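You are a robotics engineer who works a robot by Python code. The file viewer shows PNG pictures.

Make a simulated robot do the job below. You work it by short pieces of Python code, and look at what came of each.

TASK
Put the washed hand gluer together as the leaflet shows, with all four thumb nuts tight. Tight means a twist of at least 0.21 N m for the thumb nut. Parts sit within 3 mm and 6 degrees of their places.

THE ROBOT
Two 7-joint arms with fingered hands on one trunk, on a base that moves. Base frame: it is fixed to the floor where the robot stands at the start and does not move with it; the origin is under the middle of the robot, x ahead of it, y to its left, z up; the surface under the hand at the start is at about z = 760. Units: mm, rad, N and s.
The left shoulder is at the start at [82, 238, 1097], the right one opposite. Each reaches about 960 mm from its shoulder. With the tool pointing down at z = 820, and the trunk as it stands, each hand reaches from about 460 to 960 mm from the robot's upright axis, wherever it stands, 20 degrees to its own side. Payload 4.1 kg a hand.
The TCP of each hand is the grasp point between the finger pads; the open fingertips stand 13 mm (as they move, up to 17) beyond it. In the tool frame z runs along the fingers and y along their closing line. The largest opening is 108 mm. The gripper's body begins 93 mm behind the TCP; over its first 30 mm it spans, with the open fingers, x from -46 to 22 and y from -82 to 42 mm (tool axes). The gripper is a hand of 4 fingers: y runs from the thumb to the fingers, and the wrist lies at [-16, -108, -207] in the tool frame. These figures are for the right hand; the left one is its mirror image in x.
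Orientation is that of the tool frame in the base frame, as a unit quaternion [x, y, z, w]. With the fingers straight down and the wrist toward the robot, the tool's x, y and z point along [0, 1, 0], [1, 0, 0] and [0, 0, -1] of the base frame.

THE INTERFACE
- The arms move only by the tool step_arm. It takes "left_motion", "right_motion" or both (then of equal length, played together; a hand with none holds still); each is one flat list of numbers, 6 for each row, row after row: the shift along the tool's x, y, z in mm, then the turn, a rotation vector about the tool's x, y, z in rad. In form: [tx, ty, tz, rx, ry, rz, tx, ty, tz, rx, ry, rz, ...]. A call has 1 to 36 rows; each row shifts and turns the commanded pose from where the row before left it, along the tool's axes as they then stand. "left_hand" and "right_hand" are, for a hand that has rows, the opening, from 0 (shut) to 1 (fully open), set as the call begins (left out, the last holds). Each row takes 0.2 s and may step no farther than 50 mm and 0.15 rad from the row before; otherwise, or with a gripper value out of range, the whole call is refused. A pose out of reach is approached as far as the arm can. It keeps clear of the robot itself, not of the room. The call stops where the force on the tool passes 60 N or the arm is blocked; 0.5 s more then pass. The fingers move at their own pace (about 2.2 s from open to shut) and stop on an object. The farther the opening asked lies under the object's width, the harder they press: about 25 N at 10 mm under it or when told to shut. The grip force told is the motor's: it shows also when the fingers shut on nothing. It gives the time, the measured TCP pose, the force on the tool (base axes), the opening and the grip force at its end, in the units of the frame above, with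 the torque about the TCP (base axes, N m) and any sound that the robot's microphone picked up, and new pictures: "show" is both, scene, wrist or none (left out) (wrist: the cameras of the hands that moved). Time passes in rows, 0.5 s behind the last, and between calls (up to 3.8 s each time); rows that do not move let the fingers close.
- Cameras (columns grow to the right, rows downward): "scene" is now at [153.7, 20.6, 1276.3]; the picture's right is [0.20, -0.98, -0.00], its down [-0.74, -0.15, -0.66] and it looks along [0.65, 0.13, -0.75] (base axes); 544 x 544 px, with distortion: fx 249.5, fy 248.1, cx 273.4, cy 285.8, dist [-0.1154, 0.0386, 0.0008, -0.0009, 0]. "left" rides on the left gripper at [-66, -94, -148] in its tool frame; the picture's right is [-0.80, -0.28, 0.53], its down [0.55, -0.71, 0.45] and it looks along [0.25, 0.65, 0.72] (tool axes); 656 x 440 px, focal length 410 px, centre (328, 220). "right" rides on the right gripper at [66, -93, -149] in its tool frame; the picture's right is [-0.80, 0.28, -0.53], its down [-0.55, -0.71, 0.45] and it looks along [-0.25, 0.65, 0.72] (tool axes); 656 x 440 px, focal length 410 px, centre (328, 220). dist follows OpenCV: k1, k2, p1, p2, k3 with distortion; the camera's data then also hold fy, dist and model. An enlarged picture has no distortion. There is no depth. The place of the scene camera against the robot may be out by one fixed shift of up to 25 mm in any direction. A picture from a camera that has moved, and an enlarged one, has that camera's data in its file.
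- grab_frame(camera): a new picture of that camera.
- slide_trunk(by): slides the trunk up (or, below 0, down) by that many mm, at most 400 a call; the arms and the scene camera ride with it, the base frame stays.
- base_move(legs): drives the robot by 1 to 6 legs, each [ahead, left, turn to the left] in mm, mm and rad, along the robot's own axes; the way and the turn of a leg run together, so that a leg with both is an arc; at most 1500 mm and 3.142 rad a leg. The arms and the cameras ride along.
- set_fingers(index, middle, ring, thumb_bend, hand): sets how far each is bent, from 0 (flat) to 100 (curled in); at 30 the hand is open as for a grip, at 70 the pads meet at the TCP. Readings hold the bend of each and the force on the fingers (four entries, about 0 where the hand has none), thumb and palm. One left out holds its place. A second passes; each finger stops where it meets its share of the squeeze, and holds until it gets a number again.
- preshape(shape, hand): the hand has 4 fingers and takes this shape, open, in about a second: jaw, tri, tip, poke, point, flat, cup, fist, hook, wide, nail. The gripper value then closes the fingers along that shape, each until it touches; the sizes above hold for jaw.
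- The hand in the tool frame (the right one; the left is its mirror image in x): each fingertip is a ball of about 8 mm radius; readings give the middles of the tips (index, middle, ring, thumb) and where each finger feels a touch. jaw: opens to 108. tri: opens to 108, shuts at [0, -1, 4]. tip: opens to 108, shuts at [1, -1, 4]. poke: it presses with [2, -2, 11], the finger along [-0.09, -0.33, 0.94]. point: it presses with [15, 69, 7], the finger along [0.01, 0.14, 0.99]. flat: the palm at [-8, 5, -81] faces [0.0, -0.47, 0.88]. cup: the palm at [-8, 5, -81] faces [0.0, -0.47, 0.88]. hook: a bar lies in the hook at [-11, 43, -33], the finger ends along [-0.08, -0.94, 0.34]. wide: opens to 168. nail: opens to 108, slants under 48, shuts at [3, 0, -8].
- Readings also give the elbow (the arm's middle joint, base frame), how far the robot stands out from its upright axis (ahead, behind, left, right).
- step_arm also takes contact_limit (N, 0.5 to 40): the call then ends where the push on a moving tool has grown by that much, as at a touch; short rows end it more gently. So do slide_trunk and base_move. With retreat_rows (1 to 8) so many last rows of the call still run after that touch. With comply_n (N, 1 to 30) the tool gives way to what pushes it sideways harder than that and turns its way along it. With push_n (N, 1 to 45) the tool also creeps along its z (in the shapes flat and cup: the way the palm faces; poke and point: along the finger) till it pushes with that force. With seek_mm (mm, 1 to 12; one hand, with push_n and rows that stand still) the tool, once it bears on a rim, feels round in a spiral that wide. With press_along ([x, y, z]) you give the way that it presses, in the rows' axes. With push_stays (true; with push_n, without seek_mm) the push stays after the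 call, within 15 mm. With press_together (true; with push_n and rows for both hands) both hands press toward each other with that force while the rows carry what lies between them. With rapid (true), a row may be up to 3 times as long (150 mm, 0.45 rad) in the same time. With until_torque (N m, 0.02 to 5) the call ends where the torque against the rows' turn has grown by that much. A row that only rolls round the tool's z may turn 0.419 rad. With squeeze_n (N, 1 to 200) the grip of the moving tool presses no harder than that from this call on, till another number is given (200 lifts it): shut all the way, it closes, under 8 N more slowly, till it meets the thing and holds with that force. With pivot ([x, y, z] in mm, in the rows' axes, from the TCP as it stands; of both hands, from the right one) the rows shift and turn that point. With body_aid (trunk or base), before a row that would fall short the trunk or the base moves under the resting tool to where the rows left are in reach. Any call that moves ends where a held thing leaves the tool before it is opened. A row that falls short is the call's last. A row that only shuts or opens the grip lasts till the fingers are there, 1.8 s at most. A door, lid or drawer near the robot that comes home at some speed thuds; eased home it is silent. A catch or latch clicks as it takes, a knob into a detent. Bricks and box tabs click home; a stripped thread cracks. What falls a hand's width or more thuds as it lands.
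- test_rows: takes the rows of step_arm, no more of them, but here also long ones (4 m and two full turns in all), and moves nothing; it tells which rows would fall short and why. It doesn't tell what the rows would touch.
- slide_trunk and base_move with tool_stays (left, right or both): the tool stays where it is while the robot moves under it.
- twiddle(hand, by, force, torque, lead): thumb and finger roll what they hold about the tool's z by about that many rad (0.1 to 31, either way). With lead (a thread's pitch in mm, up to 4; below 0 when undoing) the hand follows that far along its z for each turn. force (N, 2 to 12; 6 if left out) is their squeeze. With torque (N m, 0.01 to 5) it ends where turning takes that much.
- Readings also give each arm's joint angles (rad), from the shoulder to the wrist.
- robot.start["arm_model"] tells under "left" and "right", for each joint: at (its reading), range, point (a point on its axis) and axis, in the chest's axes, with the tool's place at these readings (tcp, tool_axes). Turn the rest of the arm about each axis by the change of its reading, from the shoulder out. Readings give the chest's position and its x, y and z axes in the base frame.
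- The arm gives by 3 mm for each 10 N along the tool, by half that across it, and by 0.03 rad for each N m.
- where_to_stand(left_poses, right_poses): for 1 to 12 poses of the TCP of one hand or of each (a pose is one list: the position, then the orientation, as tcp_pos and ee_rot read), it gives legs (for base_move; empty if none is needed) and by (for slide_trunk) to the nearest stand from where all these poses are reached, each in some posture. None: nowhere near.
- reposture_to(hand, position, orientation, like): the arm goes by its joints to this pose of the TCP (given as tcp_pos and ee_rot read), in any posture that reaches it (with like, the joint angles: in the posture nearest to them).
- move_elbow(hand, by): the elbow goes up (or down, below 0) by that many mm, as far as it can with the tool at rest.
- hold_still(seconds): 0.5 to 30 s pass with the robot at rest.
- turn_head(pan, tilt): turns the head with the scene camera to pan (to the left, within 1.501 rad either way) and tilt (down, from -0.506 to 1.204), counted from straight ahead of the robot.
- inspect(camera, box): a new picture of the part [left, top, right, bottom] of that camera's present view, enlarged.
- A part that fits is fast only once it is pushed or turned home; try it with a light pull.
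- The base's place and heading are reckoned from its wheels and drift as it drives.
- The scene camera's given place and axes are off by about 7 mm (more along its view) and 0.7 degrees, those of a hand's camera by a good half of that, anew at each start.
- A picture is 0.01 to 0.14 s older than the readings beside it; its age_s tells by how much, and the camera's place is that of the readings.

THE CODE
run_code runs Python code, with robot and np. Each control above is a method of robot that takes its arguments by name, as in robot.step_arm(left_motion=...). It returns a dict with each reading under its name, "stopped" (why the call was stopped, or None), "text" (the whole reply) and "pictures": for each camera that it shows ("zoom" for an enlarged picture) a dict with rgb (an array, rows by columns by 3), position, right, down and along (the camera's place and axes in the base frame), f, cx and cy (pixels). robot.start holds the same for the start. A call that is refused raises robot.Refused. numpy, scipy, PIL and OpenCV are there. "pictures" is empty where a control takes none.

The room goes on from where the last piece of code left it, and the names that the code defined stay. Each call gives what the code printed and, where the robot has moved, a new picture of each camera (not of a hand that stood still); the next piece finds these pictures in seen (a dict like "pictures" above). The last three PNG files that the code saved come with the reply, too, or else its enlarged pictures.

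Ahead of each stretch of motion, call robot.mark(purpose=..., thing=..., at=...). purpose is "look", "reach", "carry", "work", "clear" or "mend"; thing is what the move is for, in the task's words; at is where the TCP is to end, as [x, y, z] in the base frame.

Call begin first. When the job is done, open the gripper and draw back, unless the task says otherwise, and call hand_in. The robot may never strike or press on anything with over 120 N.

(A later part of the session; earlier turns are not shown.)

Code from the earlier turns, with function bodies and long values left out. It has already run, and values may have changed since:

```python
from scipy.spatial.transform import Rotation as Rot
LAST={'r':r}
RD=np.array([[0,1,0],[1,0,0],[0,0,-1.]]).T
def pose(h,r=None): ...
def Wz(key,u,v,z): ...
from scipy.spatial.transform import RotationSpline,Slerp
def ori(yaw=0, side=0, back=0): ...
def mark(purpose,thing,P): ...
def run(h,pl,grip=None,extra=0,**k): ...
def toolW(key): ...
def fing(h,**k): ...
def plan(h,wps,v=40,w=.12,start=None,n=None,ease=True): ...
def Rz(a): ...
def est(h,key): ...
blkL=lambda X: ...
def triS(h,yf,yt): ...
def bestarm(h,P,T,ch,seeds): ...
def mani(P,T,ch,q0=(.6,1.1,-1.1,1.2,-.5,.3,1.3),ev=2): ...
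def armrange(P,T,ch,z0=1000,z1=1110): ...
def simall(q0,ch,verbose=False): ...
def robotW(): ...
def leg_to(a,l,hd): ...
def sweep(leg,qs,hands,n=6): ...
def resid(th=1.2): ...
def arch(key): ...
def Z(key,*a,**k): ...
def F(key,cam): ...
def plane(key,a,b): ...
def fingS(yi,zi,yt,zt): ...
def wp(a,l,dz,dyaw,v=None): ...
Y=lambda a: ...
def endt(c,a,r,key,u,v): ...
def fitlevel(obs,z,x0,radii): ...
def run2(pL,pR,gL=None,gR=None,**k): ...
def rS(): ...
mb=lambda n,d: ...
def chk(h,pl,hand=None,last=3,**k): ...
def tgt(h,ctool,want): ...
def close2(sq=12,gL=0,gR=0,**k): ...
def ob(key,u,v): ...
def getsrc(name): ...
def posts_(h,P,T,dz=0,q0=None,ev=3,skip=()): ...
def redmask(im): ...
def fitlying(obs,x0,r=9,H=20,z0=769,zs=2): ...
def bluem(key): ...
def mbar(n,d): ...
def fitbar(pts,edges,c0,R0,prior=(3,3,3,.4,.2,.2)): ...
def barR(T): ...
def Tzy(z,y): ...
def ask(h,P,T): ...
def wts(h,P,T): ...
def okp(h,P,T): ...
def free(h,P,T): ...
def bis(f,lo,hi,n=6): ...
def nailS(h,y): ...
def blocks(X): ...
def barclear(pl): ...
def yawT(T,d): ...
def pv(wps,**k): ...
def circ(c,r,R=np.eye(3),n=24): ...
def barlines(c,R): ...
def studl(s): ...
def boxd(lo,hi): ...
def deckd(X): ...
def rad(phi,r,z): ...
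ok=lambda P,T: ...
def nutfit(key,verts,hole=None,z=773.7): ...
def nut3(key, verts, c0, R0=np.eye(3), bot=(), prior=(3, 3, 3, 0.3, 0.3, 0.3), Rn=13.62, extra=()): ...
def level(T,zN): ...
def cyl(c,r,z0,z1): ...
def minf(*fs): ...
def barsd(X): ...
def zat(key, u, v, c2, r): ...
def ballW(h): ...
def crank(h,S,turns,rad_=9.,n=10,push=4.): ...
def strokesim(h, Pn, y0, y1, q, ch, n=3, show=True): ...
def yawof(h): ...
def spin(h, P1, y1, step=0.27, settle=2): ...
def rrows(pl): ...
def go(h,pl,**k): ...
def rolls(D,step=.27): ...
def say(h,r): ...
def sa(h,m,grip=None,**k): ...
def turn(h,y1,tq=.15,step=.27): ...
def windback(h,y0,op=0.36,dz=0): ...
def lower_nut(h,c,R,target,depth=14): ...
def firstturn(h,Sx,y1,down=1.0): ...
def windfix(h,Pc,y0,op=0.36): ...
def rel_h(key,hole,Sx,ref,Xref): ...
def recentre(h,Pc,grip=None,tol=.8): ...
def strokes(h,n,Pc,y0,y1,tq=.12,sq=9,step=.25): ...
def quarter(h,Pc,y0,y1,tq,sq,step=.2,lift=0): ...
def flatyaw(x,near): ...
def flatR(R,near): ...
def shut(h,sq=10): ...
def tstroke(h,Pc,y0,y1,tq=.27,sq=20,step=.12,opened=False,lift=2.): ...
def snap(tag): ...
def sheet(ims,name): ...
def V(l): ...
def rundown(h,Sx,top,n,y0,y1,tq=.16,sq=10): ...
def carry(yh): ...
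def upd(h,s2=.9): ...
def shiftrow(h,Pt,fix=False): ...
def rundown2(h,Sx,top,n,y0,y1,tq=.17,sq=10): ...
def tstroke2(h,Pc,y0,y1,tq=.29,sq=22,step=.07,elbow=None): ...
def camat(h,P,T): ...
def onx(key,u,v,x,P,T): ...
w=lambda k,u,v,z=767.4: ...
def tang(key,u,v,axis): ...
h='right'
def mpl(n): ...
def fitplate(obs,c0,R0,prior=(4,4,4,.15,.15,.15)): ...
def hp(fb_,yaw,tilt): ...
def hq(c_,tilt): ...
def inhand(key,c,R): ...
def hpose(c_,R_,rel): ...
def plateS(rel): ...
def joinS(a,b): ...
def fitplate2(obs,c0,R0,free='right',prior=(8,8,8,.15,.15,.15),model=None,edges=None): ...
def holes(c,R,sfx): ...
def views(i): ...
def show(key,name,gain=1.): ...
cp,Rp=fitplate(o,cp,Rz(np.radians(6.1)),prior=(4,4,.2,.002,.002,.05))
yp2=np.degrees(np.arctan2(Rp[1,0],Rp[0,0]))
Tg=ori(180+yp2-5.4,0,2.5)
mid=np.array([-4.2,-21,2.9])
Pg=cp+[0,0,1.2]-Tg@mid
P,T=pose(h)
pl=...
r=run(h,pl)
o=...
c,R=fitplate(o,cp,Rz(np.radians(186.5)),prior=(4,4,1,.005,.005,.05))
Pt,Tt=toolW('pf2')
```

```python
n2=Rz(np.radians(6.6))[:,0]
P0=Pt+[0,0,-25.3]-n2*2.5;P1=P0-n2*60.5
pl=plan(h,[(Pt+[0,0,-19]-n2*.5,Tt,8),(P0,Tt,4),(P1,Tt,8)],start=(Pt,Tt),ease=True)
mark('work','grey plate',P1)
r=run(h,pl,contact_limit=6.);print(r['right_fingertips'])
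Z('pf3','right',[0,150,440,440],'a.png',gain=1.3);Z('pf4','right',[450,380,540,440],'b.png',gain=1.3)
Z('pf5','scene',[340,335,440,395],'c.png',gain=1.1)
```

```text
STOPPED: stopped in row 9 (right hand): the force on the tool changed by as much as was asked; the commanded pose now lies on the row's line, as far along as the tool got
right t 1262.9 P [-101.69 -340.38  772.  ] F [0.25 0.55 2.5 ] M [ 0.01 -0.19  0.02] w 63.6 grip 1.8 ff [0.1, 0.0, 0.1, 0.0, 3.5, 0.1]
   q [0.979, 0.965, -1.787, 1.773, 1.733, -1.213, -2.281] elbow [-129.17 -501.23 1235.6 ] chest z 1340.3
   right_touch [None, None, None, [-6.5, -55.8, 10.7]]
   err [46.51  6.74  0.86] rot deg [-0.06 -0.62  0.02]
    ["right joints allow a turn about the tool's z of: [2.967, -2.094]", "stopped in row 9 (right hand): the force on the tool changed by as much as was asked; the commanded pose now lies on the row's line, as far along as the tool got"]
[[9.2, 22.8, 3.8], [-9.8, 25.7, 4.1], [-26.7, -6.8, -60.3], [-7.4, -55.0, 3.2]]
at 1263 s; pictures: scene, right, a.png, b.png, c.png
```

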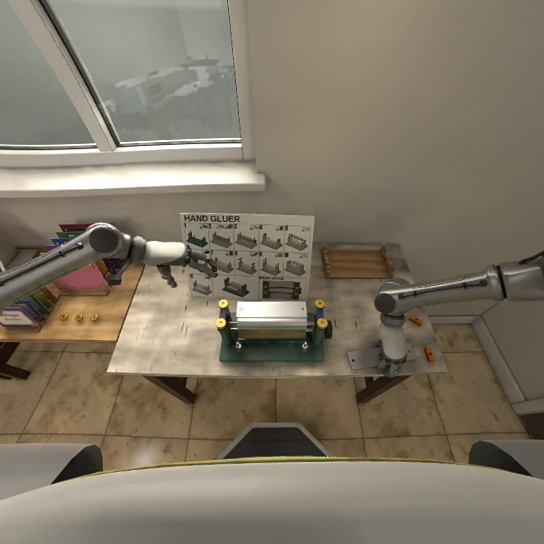

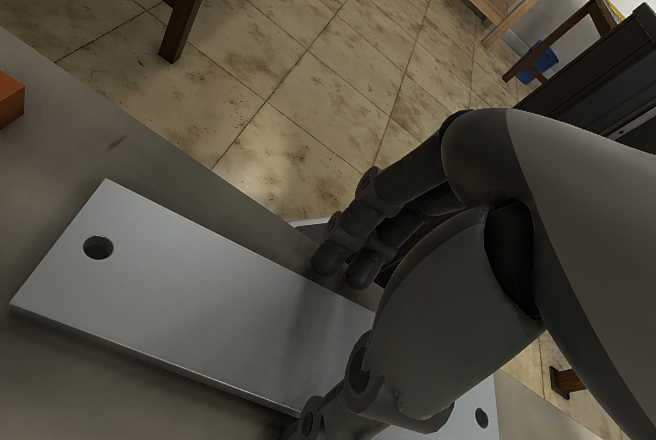

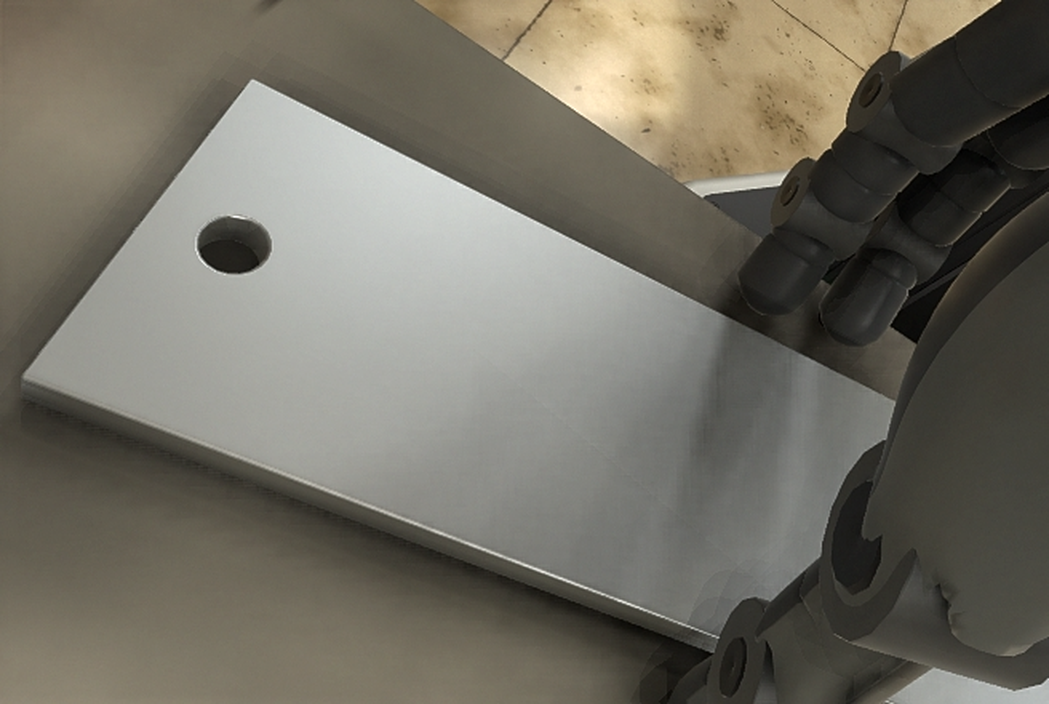

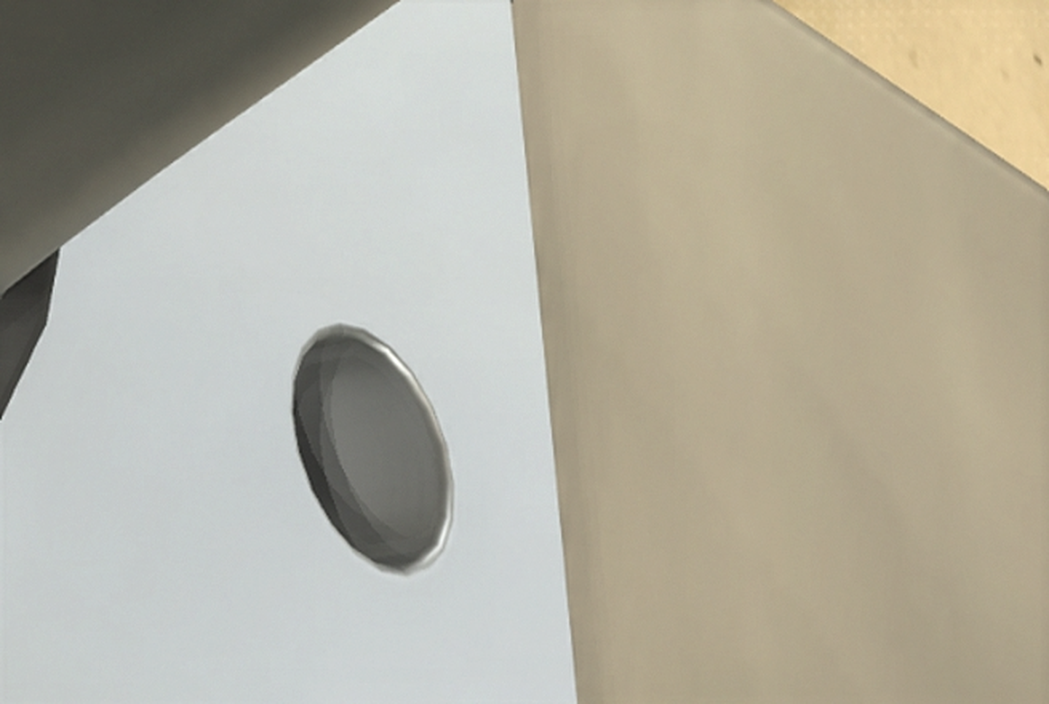

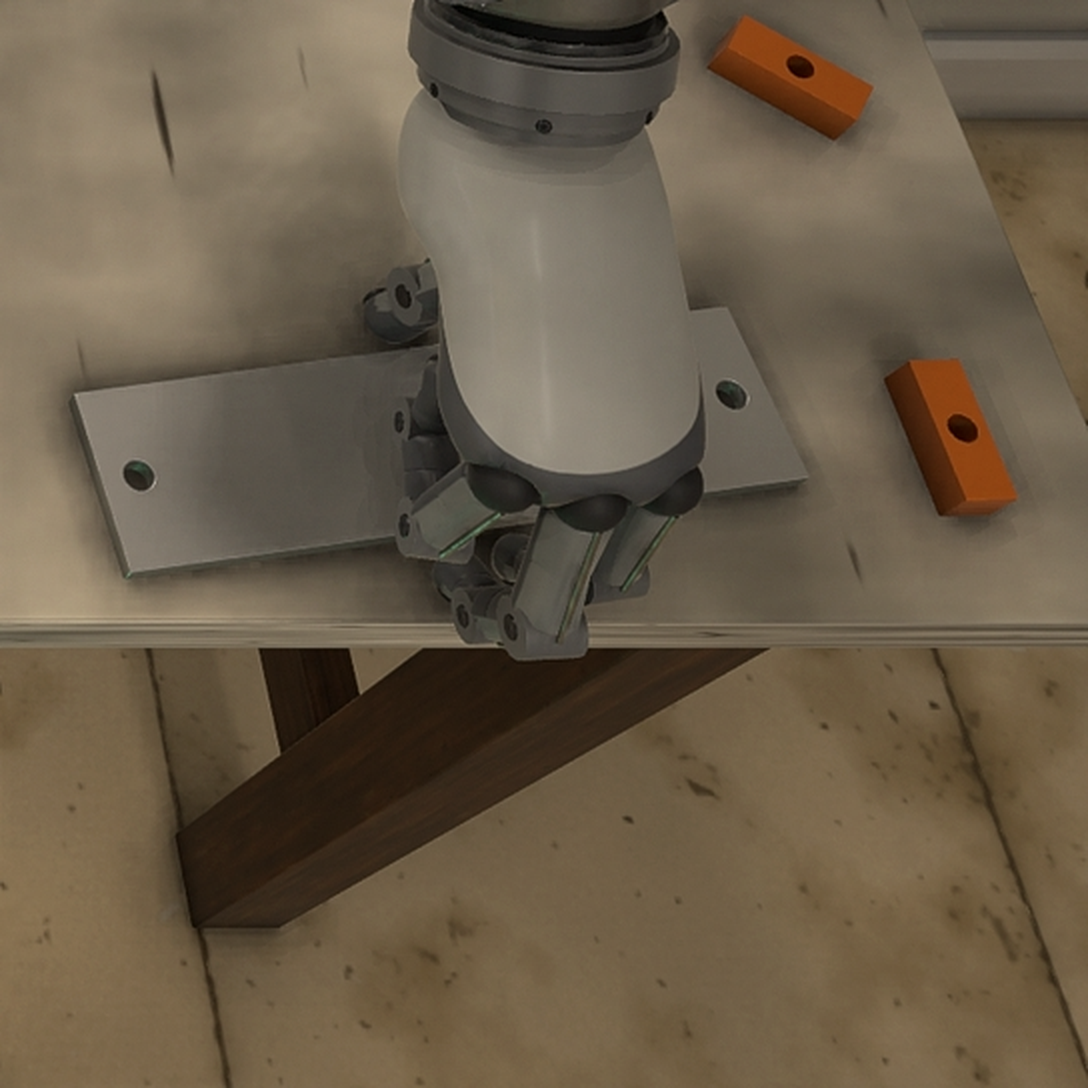

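```python
o=[('pf3','hL',234,244),('pf4','hR',373,449),('pf3','fL',252,79),('pf3','nL',23,375),('pf3','far',893,402),('pf3','near',715,636),('pf4','right',512,2),('pf4','right',577,700),('pf5','hR',138,475),('pf5','hL',731,394),('pf5','nR',75,394),('pf5','fR',128,573),('pf5','fL',807,478),('pf5','nL',728,307)]
c,R,Pt,Tt=fitplate2(o,np.array([-80,-336,767.4]),Rz(np.radians(187)),prior=(8,8,.2,.002,.002,.1))
print(Pt,[(R.T@(Pt+Tt@np.array(t)-c)).round(1).tolist() for t in LAST['r'][h+'_fingertips']],np.degrees(Rot.from_matrix(R.T@Tt@RD.T).as_rotvec()).round(1))
print('edge',Wz('pf5',100,618,760).round(1),Wz('pf5',900,624,760).round(1))
```

```text
centre [ -86.29 -337.86  767.4 ] rot(a,l,z) [   0.17   -0.01 -172.96] sd [0.13 0.14 0.19] [0.08 0.11 0.06] 
  nuis [ 0.8  1.2 -1.1] [-0.29  0.1   0.18] res [ 0.2  0.2  0.2  0.2  0.4 -0.3 -0.   0.   0.2  0.5  0.7  0.5  0.7  0.5]
[-103.02 -341.37  772.53] [[40.8, 8.2, 2.4], [41.7, -11.0, 2.1], [4.8, -24.5, 65.0], [-38.3, -0.2, -0.4]] [ 0.2 -2.5 -6. ]
edge [-138.5 -224.9  760. ] [-142.4 -464.4  760. ]
at 1263 s; pictures: none, as the robot has not moved
```

```python
n2=R[:,0]
P1=Pt+[0,0,1.7]+n2*46+R[:,1]*1.0
pl=[(Pt,Tt),(Pt+[0,0,1.7]+n2*1.5,Tt)]+[(Pt+[0,0,1.7]+(P1-Pt-[0,0,1.7])*s,Tt) for s in(.13,.25,.37,.49,.61,.73,.84,.93,1)]
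mark('work','grey plate',P1)
r=run(h,pl,contact_limit=7.);print(r['right_fingertips'])
Z('pf6','right',[0,150,440,440],'a.png',gain=1.3);Z('pf7','right',[450,380,540,440],'b.png',gain=1.3)
Z('pf8','scene',[340,335,440,395],'c.png',gain=1.1)
```

```text
right t 1265.4 P [-146.89 -347.16  772.4 ] F [1.61 0.15 1.7 ] M [ 0.02 -0.13  0.02] w 68.3 grip 1.5 ff [0.0, 0.0, 0.1, 0.0, 2.8, 0.1]
   q [0.939, 1.028, -1.815, 1.899, 1.651, -1.166, -2.21] elbow [-153.85 -518.94 1240.7 ] chest z 1340.4
   right_touch [None, None, None, [-6.1, -56.8, 8.0]]
   err [ 1.66  0.83 -1.75] rot deg [ 0.43 -0.13 -0.19]
    ["right joints allow a turn about the tool's z of: [2.967, -2.094]"]
[[8.0, 25.2, 3.4], [-10.0, 24.4, 4.3], [-26.7, -6.8, -60.3], [-7.5, -56.3, 2.4]]
at 1265 s; pictures: scene, right, a.png, b.png, c.png
```

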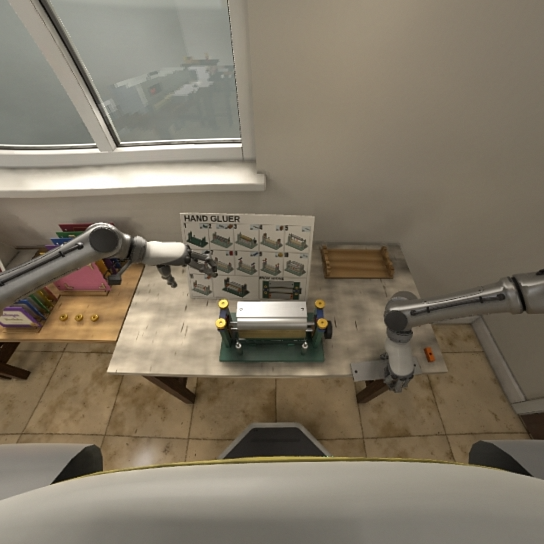

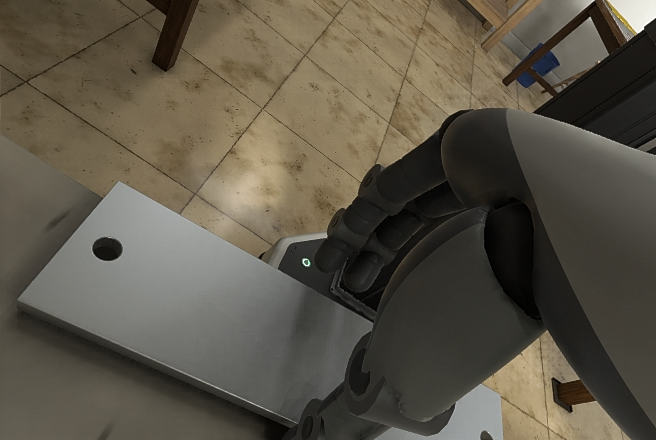

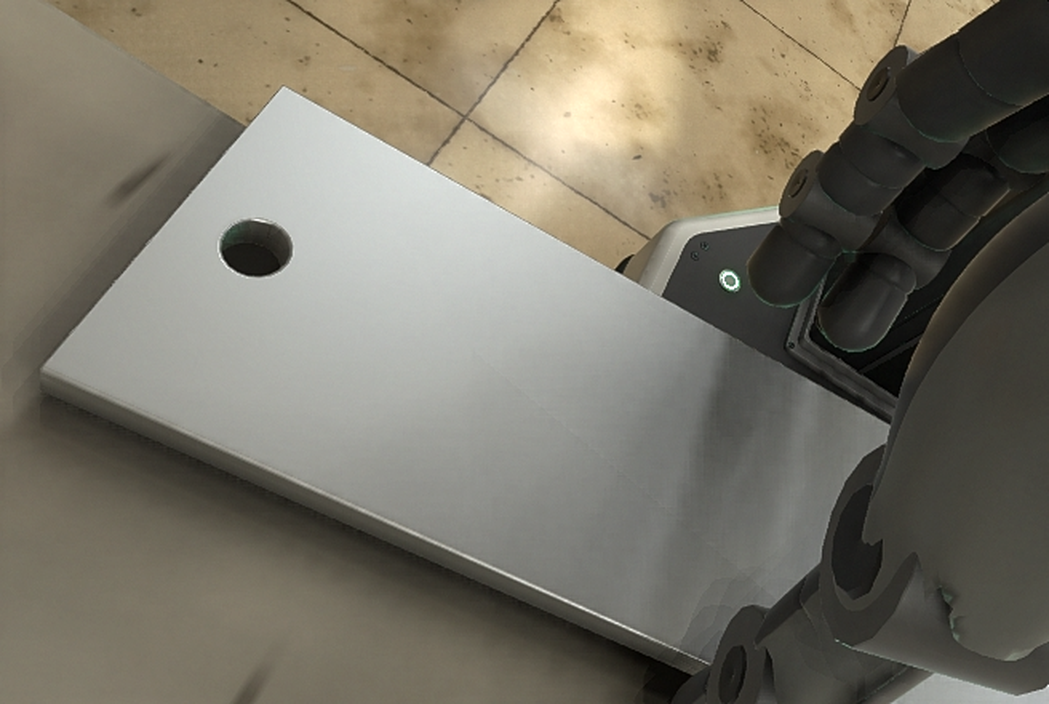

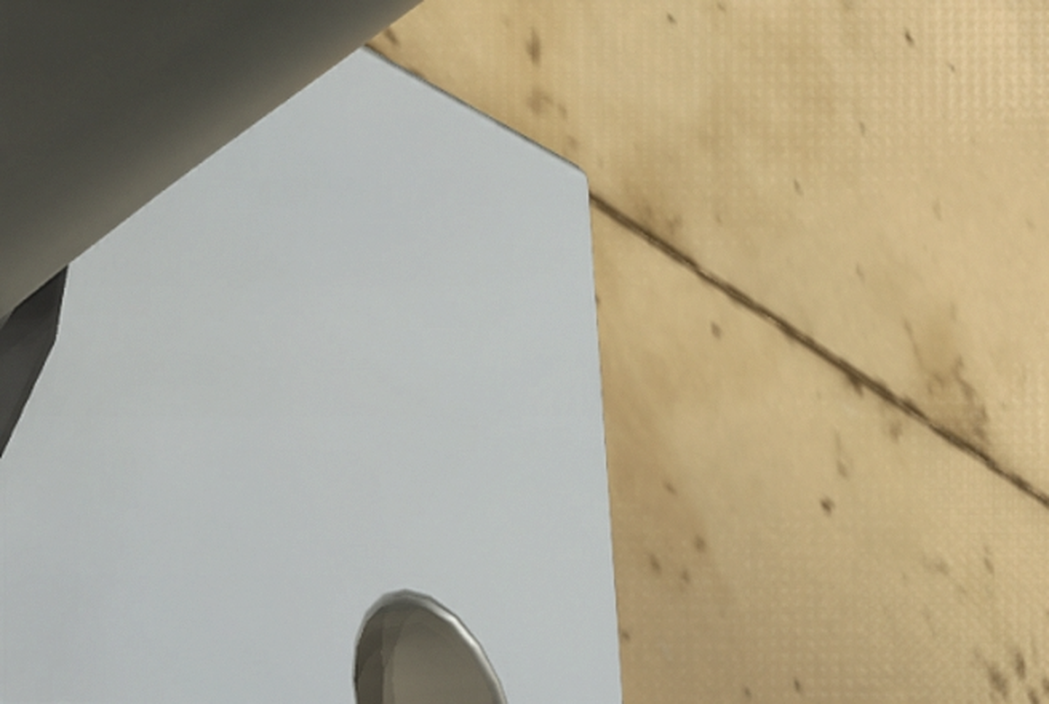

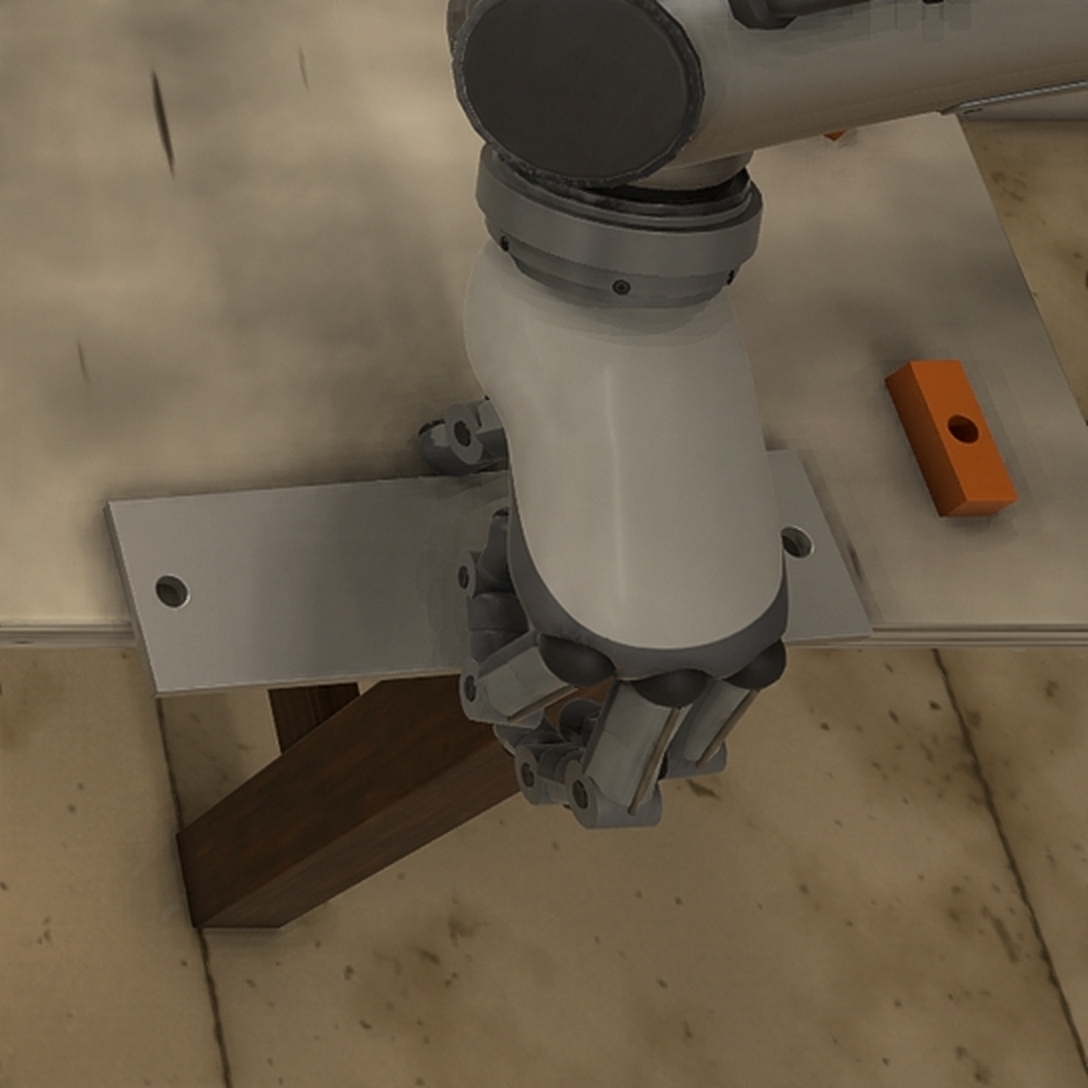

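```python
o=[('pf6','hL',256,247),('pf7','fR',587,174),('pf7','far',363,46),('pf6','fL',283,86),('pf6','nL',42,369),('pf6','far',890,425),('pf6','near',708,662),('pf7','right',622,700),('pf8','hR',172,591),('pf8','hL',797,541),('pf8','nR',108,502),('pf8','fR',158,693),('pf8','fL',872,634),('pf8','nL',798,449)]
c,R,Pt,Tt=fitplate2(o,np.array([-124,-342,767.4]),Rz(np.radians(185)),prior=(8,8,.2,.002,.002,.1))
print(Pt,[(R.T@(Pt+Tt@np.array(t)-c)).round(1).tolist() for t in LAST['r'][h+'_fingertips']],np.degrees(Rot.from_matrix(R.T@Tt@RD.T).as_rotvec()).round(1))
mark('reach','grey plate',Pt)
r=fing(h,thumb_bend=26,index=63,middle=63)
```

```text
centre [-126.52 -341.59  767.42] rot(a,l,z) [   0.15   -0.09 -176.18] sd [0.12 0.14 0.19] [0.08 0.11 0.06] 
  nuis [2.2 0.5 0.6] [-0.21  0.03  0.2 ] res [ 0.3  0.2  0.1  0.3  0.2  0.1 -0.4 -0.   0.2  0.5  0.3  0.2  0.7  0.6]
[-147.6  -348.41  772.21] [[47.2, 12.2, 2.6], [45.5, -5.8, 1.6], [10.6, -21.0, 64.7], [-35.0, 0.7, -0.2]] [ 0.1 -2.6 -2.8]
right t 1267.4 P [-146.31 -348.3   771.2 ] F [0.71 0.12 3.6 ] M [ 0.04 -0.23 -0.03] w 62.2 grip 1.7 ff [0.0, 0.0, 0.1, 0.0, 3.4, 0.0]
   q [0.939, 1.028, -1.815, 1.897, 1.648, -1.164, -2.21] elbow [-153.85 -518.94 1240.7 ] chest z 1340.1
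   right_touch [None, None, None, [-5.9, -61.6, 10.2]]
   bend [63.0, 63.0, 95.0, 32.0] tips [[7.7, 17.0, 3.9], [-8.9, 16.7, 4.0], [-26.7, -6.8, -60.3], [-7.2, -59.3, 2.2]]
at 1267 s; pictures: scene, right
```

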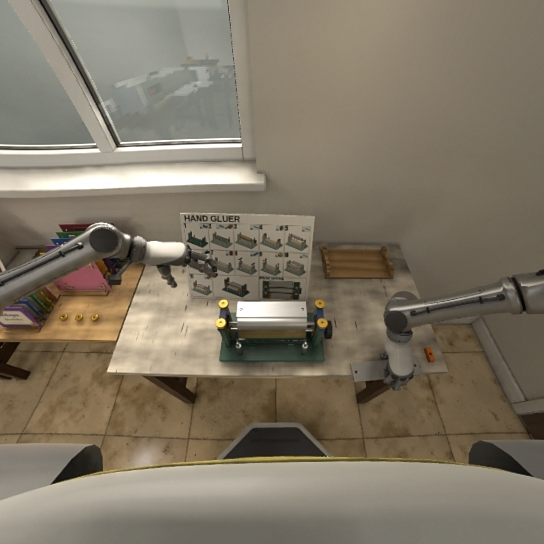

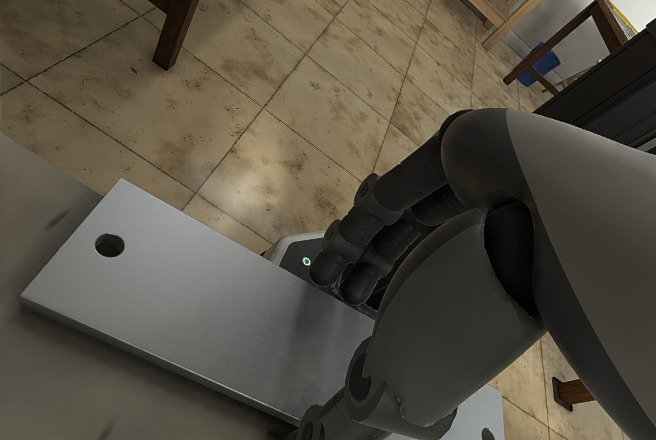

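```python
Rl=Rz(np.arctan2(R[1,0],R[0,0]));yl=np.degrees(np.arctan2(R[1,0],R[0,0]))%360
Tg=ori(yl-4.2,0,-2.4)
Pg=c+Rl@np.array([-35.6,.7,-.5])-Tg@np.array([-7.4,-61.,1.7])
for t in([8,17,4.0],[-9.5,16.7,4.0],[8,5.5,2.8],[-10.5,5.5,2.8]):print((Rl.T@(Pg+Tg@np.array(t)-c)).round(1))
Tm=Slerp([0,1],Rot.from_matrix([Tt,Tg]))(.4).as_matrix()
pl=plan(h,[((Pt+Pg)/2+Rl[:,0]*1+[0,0,.7],Tm,3),(Pg,Tg,3)],w=.03,start=(Pt,Tt))
r=run(h,pl,squeeze_n=60);print(r['right_fingertips'])
Z('pf9','right',[0,150,440,440],'a.png',gain=1.3)
```

```text
[43.2 10.4 -6.1]
[41.6 -7.1 -6.1]
[31.7 11.2 -4.4]
[30.4 -7.3 -4.4]
right t 1268.8 P [-150.64 -347.44  766.1 ] F [1.49 0.86 3.7 ] M [ 0.02 -0.18  0.01] w 61.4 grip 1.5 ff [0.1, 0.0, 0.1, 0.0, 3.3, 0.0]
   q [0.909, 1.066, -1.826, 1.969, 1.518, -1.08, -2.122] elbow [-165.65 -531.93 1239.6 ] chest z 1340.0
   right_touch [None, None, None, [-6.5, -56.0, 6.5]]
   err [ 1.37 -0.54  0.04] rot deg [ 0.34 -0.66  0.09]
    ["right joints allow a turn about the tool's z of: [1.571, -2.269]"]
[[7.7, 17.0, 3.9], [-8.9, 16.7, 4.0], [-26.7, -6.8, -60.3], [-6.8, -58.2, 2.3]]
at 1269 s; pictures: scene, right, a.png
```

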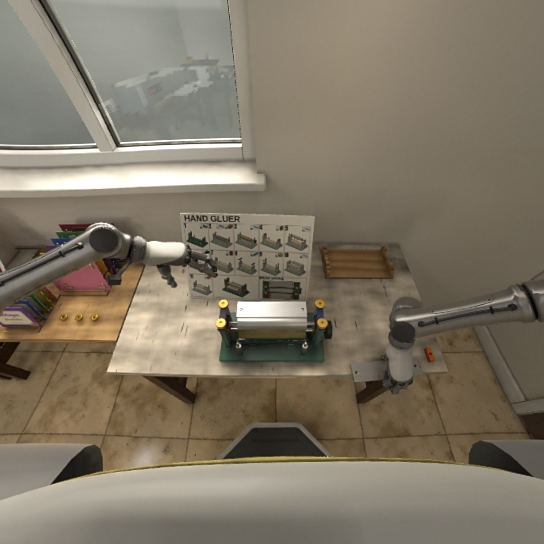

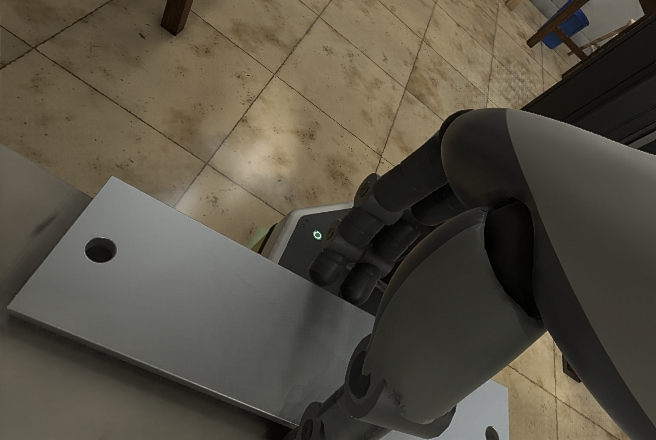

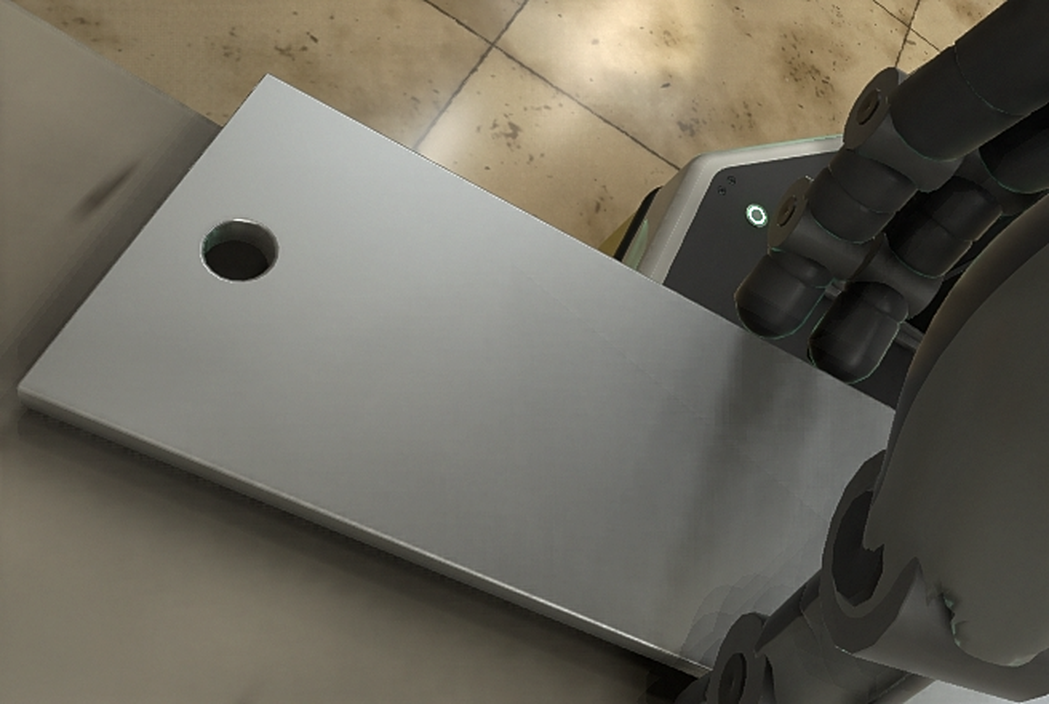

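```python
r=fing(h,index=72,middle=72)
r=fing(h,thumb_bend=52)
Z('pf10','right',[0,150,440,440],'a.png',gain=1.3)
```

```text
right t 1270.8 P [-151.3  -346.71  766.1 ] F [-0.89 -0.04  0.5 ] M [-0.   -0.11  0.  ] w 53.1 grip 8.2 ff [3.5, 4.9, 0.0, 0.0, 7.5, 0.0]
   q [0.909, 1.063, -1.826, 1.965, 1.525, -1.084, -2.124] elbow [-166.57 -528.88 1240.6 ] chest z 1340.1
   right_touch [[6.2, -8.5, -0.3], [-9.5, -7.6, -0.6], None, [-7.5, -62.9, 1.4]]
   bend [74.0, 74.0, 95.0, 35.0] tips [[6.5, -2.1, -0.9], [-9.0, -0.9, -2.5], [-26.7, -6.8, -60.3], [-7.8, -68.9, -1.0]]
right t 1271.6 P [-152.31 -347.02  766.4 ] F [ 0.11 -0.49  2.3 ] M [-0.04 -0.14  0.09] w 53.4 grip 12.2 ff [5.1, 6.7, 0.1, 0.0, 12.0, 0.0]
   q [0.909, 1.066, -1.827, 1.97, 1.52, -1.082, -2.122] elbow [-162.61 -526.18 1241.1 ] chest z 1340.0
   right_touch [[8.3, 4.7, 4.1], [-9.8, 7.1, 3.8], None, [-6.6, -50.0, 1.3]]
   bend [68.0, 67.0, 95.0, 38.0] tips [[9.6, 9.7, 3.8], [-10.3, 12.0, 3.9], [-26.7, -6.8, -60.3], [-7.3, -55.6, 2.1]]
at 1272 s; pictures: scene, right, a.png
```

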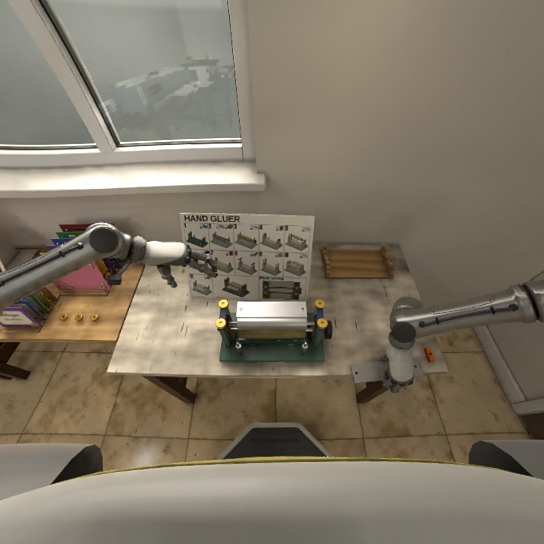

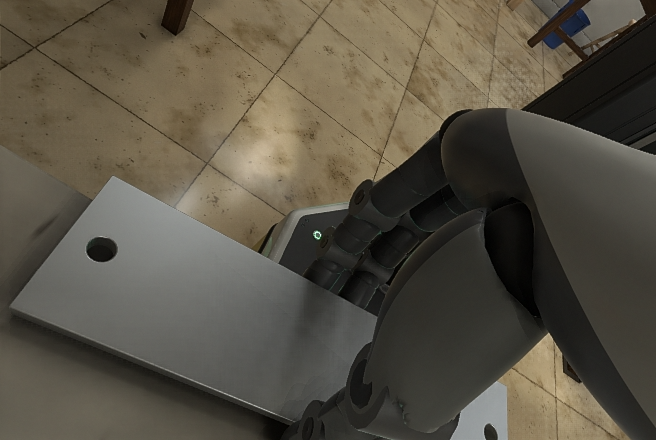

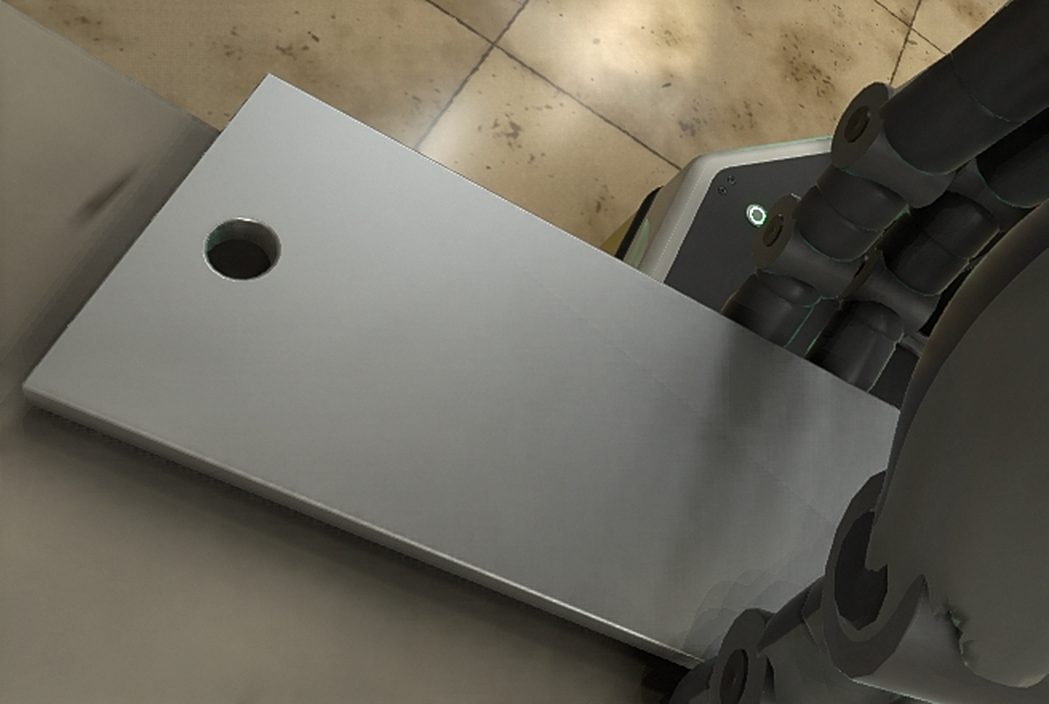

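```python
r=sa(h,[0.]*12);print(r['right_finger forces'],r['right_bend'],r['right_fingertips'],r.get('right_touch'))
```

```text
t 1272 P [-152.3 -347.   766.4] yaw 180 F [-0.8, 0.0, 1.3] Mz 0.03 w 52.7 ff 5.6 12.5 q [ 0.9  1.1 -1.8  2.   1.5 -1.1 -2.1] 
[5.6, 6.9, 0.0, 0.0, 12.5, 0.0] [68.0, 67.0, 95.0, 38.0] [[9.6, 9.7, 3.8], [-10.3, 12.0, 3.9], [-26.7, -6.8, -60.3], [-7.3, -55.6, 2.1]] [[8.2, 4.8, 3.6], [-11.1, 7.0, 4.2], None, [-5.4, -49.5, 1.8]]
at 1272 s; pictures: scene
```

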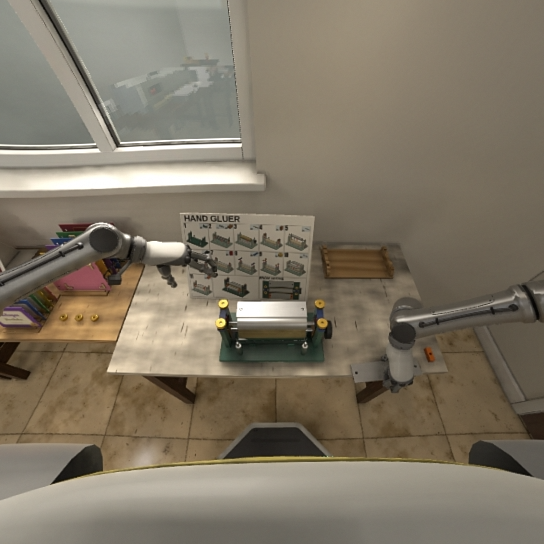

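```python
r=fing(h,index=76,middle=76)
```

```text
right t 1273.0 P [-152.4  -346.98  766.4 ] F [-0.61 -0.38  1.2 ] M [ 0.01 -0.12  0.05] w 53.0 grip 14.5 ff [7.9, 7.5, 0.0, 0.0, 15.1, 0.0]
   q [0.909, 1.066, -1.827, 1.97, 1.518, -1.082, -2.121] elbow [-162.61 -526.18 1241.1 ] chest z 1340.1
   right_touch [[8.1, 4.8, 4.0], [-10.7, 5.6, 3.7], None, [-5.9, -50.8, 1.6]]
   bend [70.0, 68.0, 95.0, 38.0] tips [[7.7, 9.4, 4.3], [-10.1, 11.0, 2.7], [-26.7, -6.8, -60.3], [-7.3, -55.6, 2.1]]
at 1273 s; pictures: scene
```

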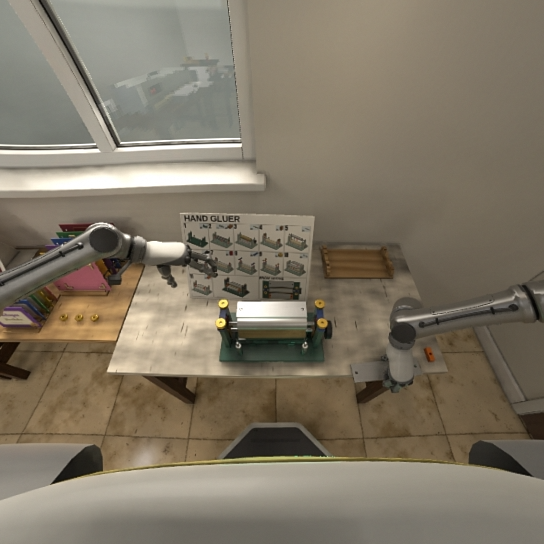

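```python
r=fing(h,thumb_bend=37)
r=sa(h,[0.]*12);print(r['right_finger forces'],r['right_bend'],r['right_fingertips'],r.get('right_touch'))
Z('pf11','right',[0,150,440,440],'a.png',gain=1.3);Z('pf12','right',[450,380,540,440],'b.png',gain=1.3)
```

```text
right t 1274.3 P [-151.67 -346.32  766.7 ] F [ 1.24  0.32 -0.1 ] M [ 0.05 -0.02 -0.02] w 55.1 grip 4.4 ff [1.3, 1.9, 0.0, 0.1, 4.9, 0.0]
   q [0.911, 1.065, -1.826, 1.967, 1.524, -1.084, -2.122] elbow [-162.61 -526.18 1241.1 ] chest z 1340.1
   right_touch [[7.6, 5.3, 3.9], [-11.4, 5.6, 4.5], None, [-6.4, -50.9, 3.1]]
   bend [68.0, 67.0, 95.0, 37.0] tips [[9.3, 10.7, 4.4], [-9.6, 12.4, 3.9], [-26.7, -6.8, -60.3], [-6.7, -56.3, 2.2]]
  t 1275 P [-152.  -346.4  766.9] yaw 180 F [0.1, 1.5, 1.0] Mz 0.0 w 54.7 ff 1.8 6.3 q [ 0.9  1.1 -1.8  2.   1.5 -1.1 -2.1] 
[1.8, 2.5, 0.0, 0.0, 6.3, 0.1] [67.0, 66.0, 95.0, 38.0] [[9.4, 12.3, 3.7], [-10.4, 13.5, 4.3], [-26.7, -6.8, -60.3], [-7.2, -54.5, 2.0]] [[9.1, 6.2, 4.3], [-10.0, 8.0, 3.9], None, [-5.8, -49.8, 2.9]]
at 1275 s; pictures: scene, a.png, b.png
```

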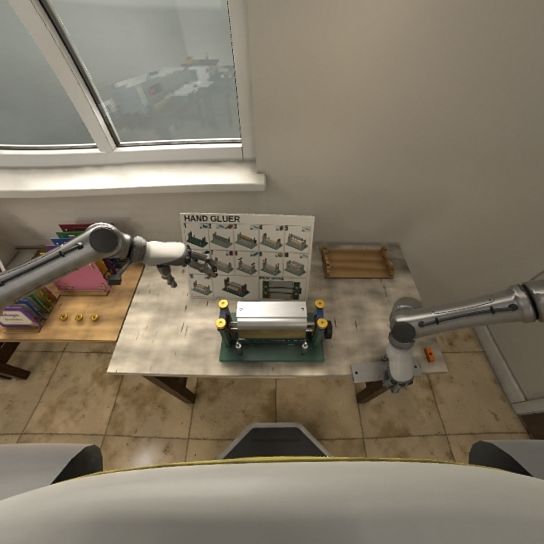

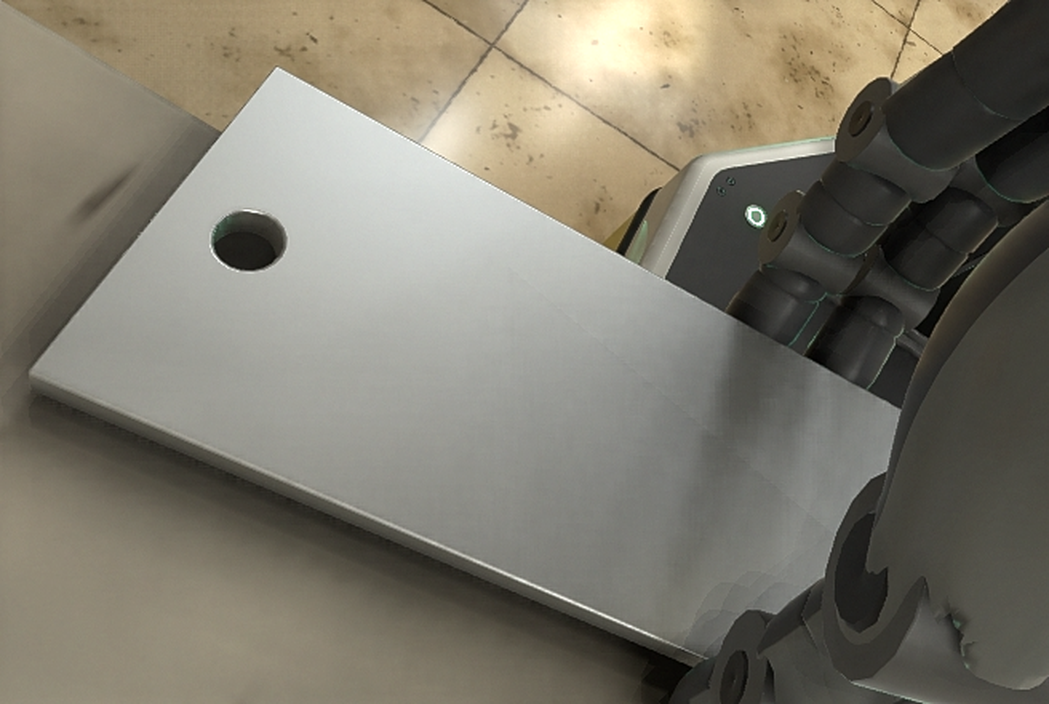

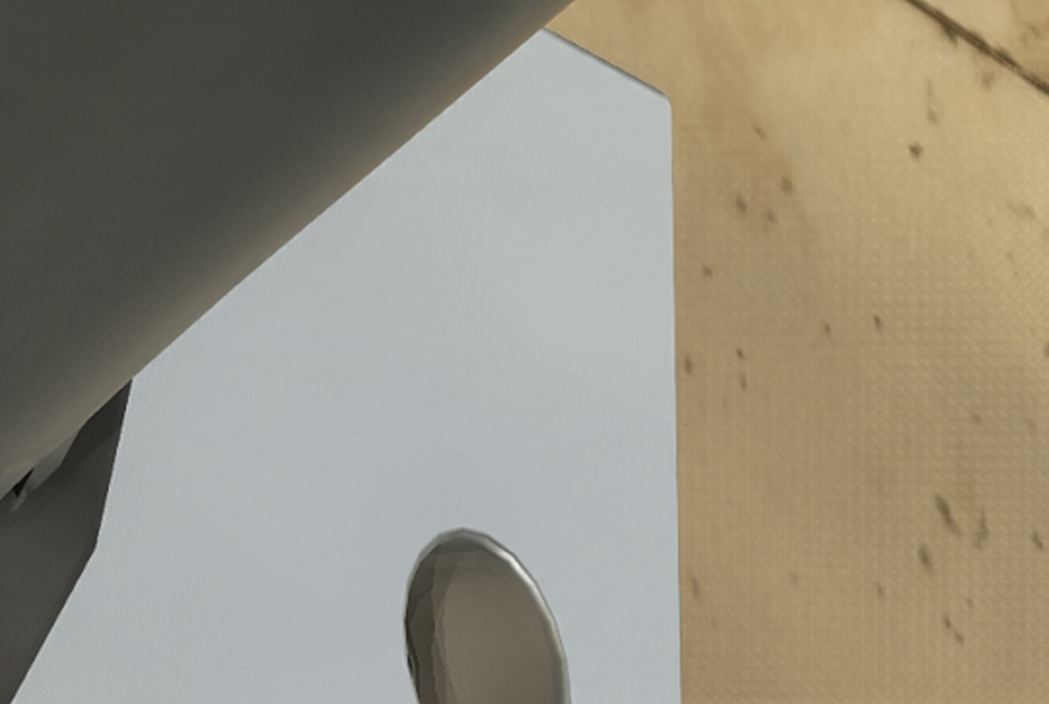

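```python
r=fing(h,index=77,middle=77)
r=sa(h,[0.]*12);print(r['right_finger forces'],r['right_bend'],r['right_fingertips'],r.get('right_touch'))
Z('pf11','right',[0,150,440,440],'a.png',gain=1.3);Z('pf12','right',[450,380,540,440],'b.png',gain=1.3)
```

```text
right t 1276.1 P [-151.93 -346.42  766.6 ] F [ 0.86 -0.28  2.1 ] M [-0.01 -0.07  0.01] w 53.0 grip 11.8 ff [4.3, 6.8, 0.1, 0.0, 12.5, 0.0]
   q [0.909, 1.065, -1.826, 1.969, 1.522, -1.082, -2.122] elbow [-162.61 -526.18 1241.1 ] chest z 1340.1
   right_touch [[6.9, -1.1, 1.5], [-9.9, 0.8, 0.2], None, [-7.4, -56.6, 1.9]]
   bend [72.0, 72.0, 95.0, 34.0] tips [[7.0, 3.6, 1.3], [-10.2, 4.6, -1.2], [-26.7, -6.8, -60.3], [-7.9, -62.6, 1.3]]
  t 1277 P [-151.8 -346.4  767.1] yaw 180 F [0.9, 1.1, 2.3] Mz -0.01 w 52.6 ff 5.2 14.8 q [ 0.9  1.1 -1.8  2.   1.5 -1.1 -2.1] 
[5.2, 7.8, 0.1, 0.0, 14.8, 0.1] [71.0, 71.0, 95.0, 36.0] [[7.7, 6.2, 0.8], [-9.9, 7.3, 0.3], [-26.7, -6.8, -60.3], [-7.7, -60.3, 0.8]] [[7.3, 0.0, 1.8], [-10.8, 1.1, -0.1], None, [-7.0, -54.8, 1.8]]
at 1277 s; pictures: scene, a.png, b.png
```

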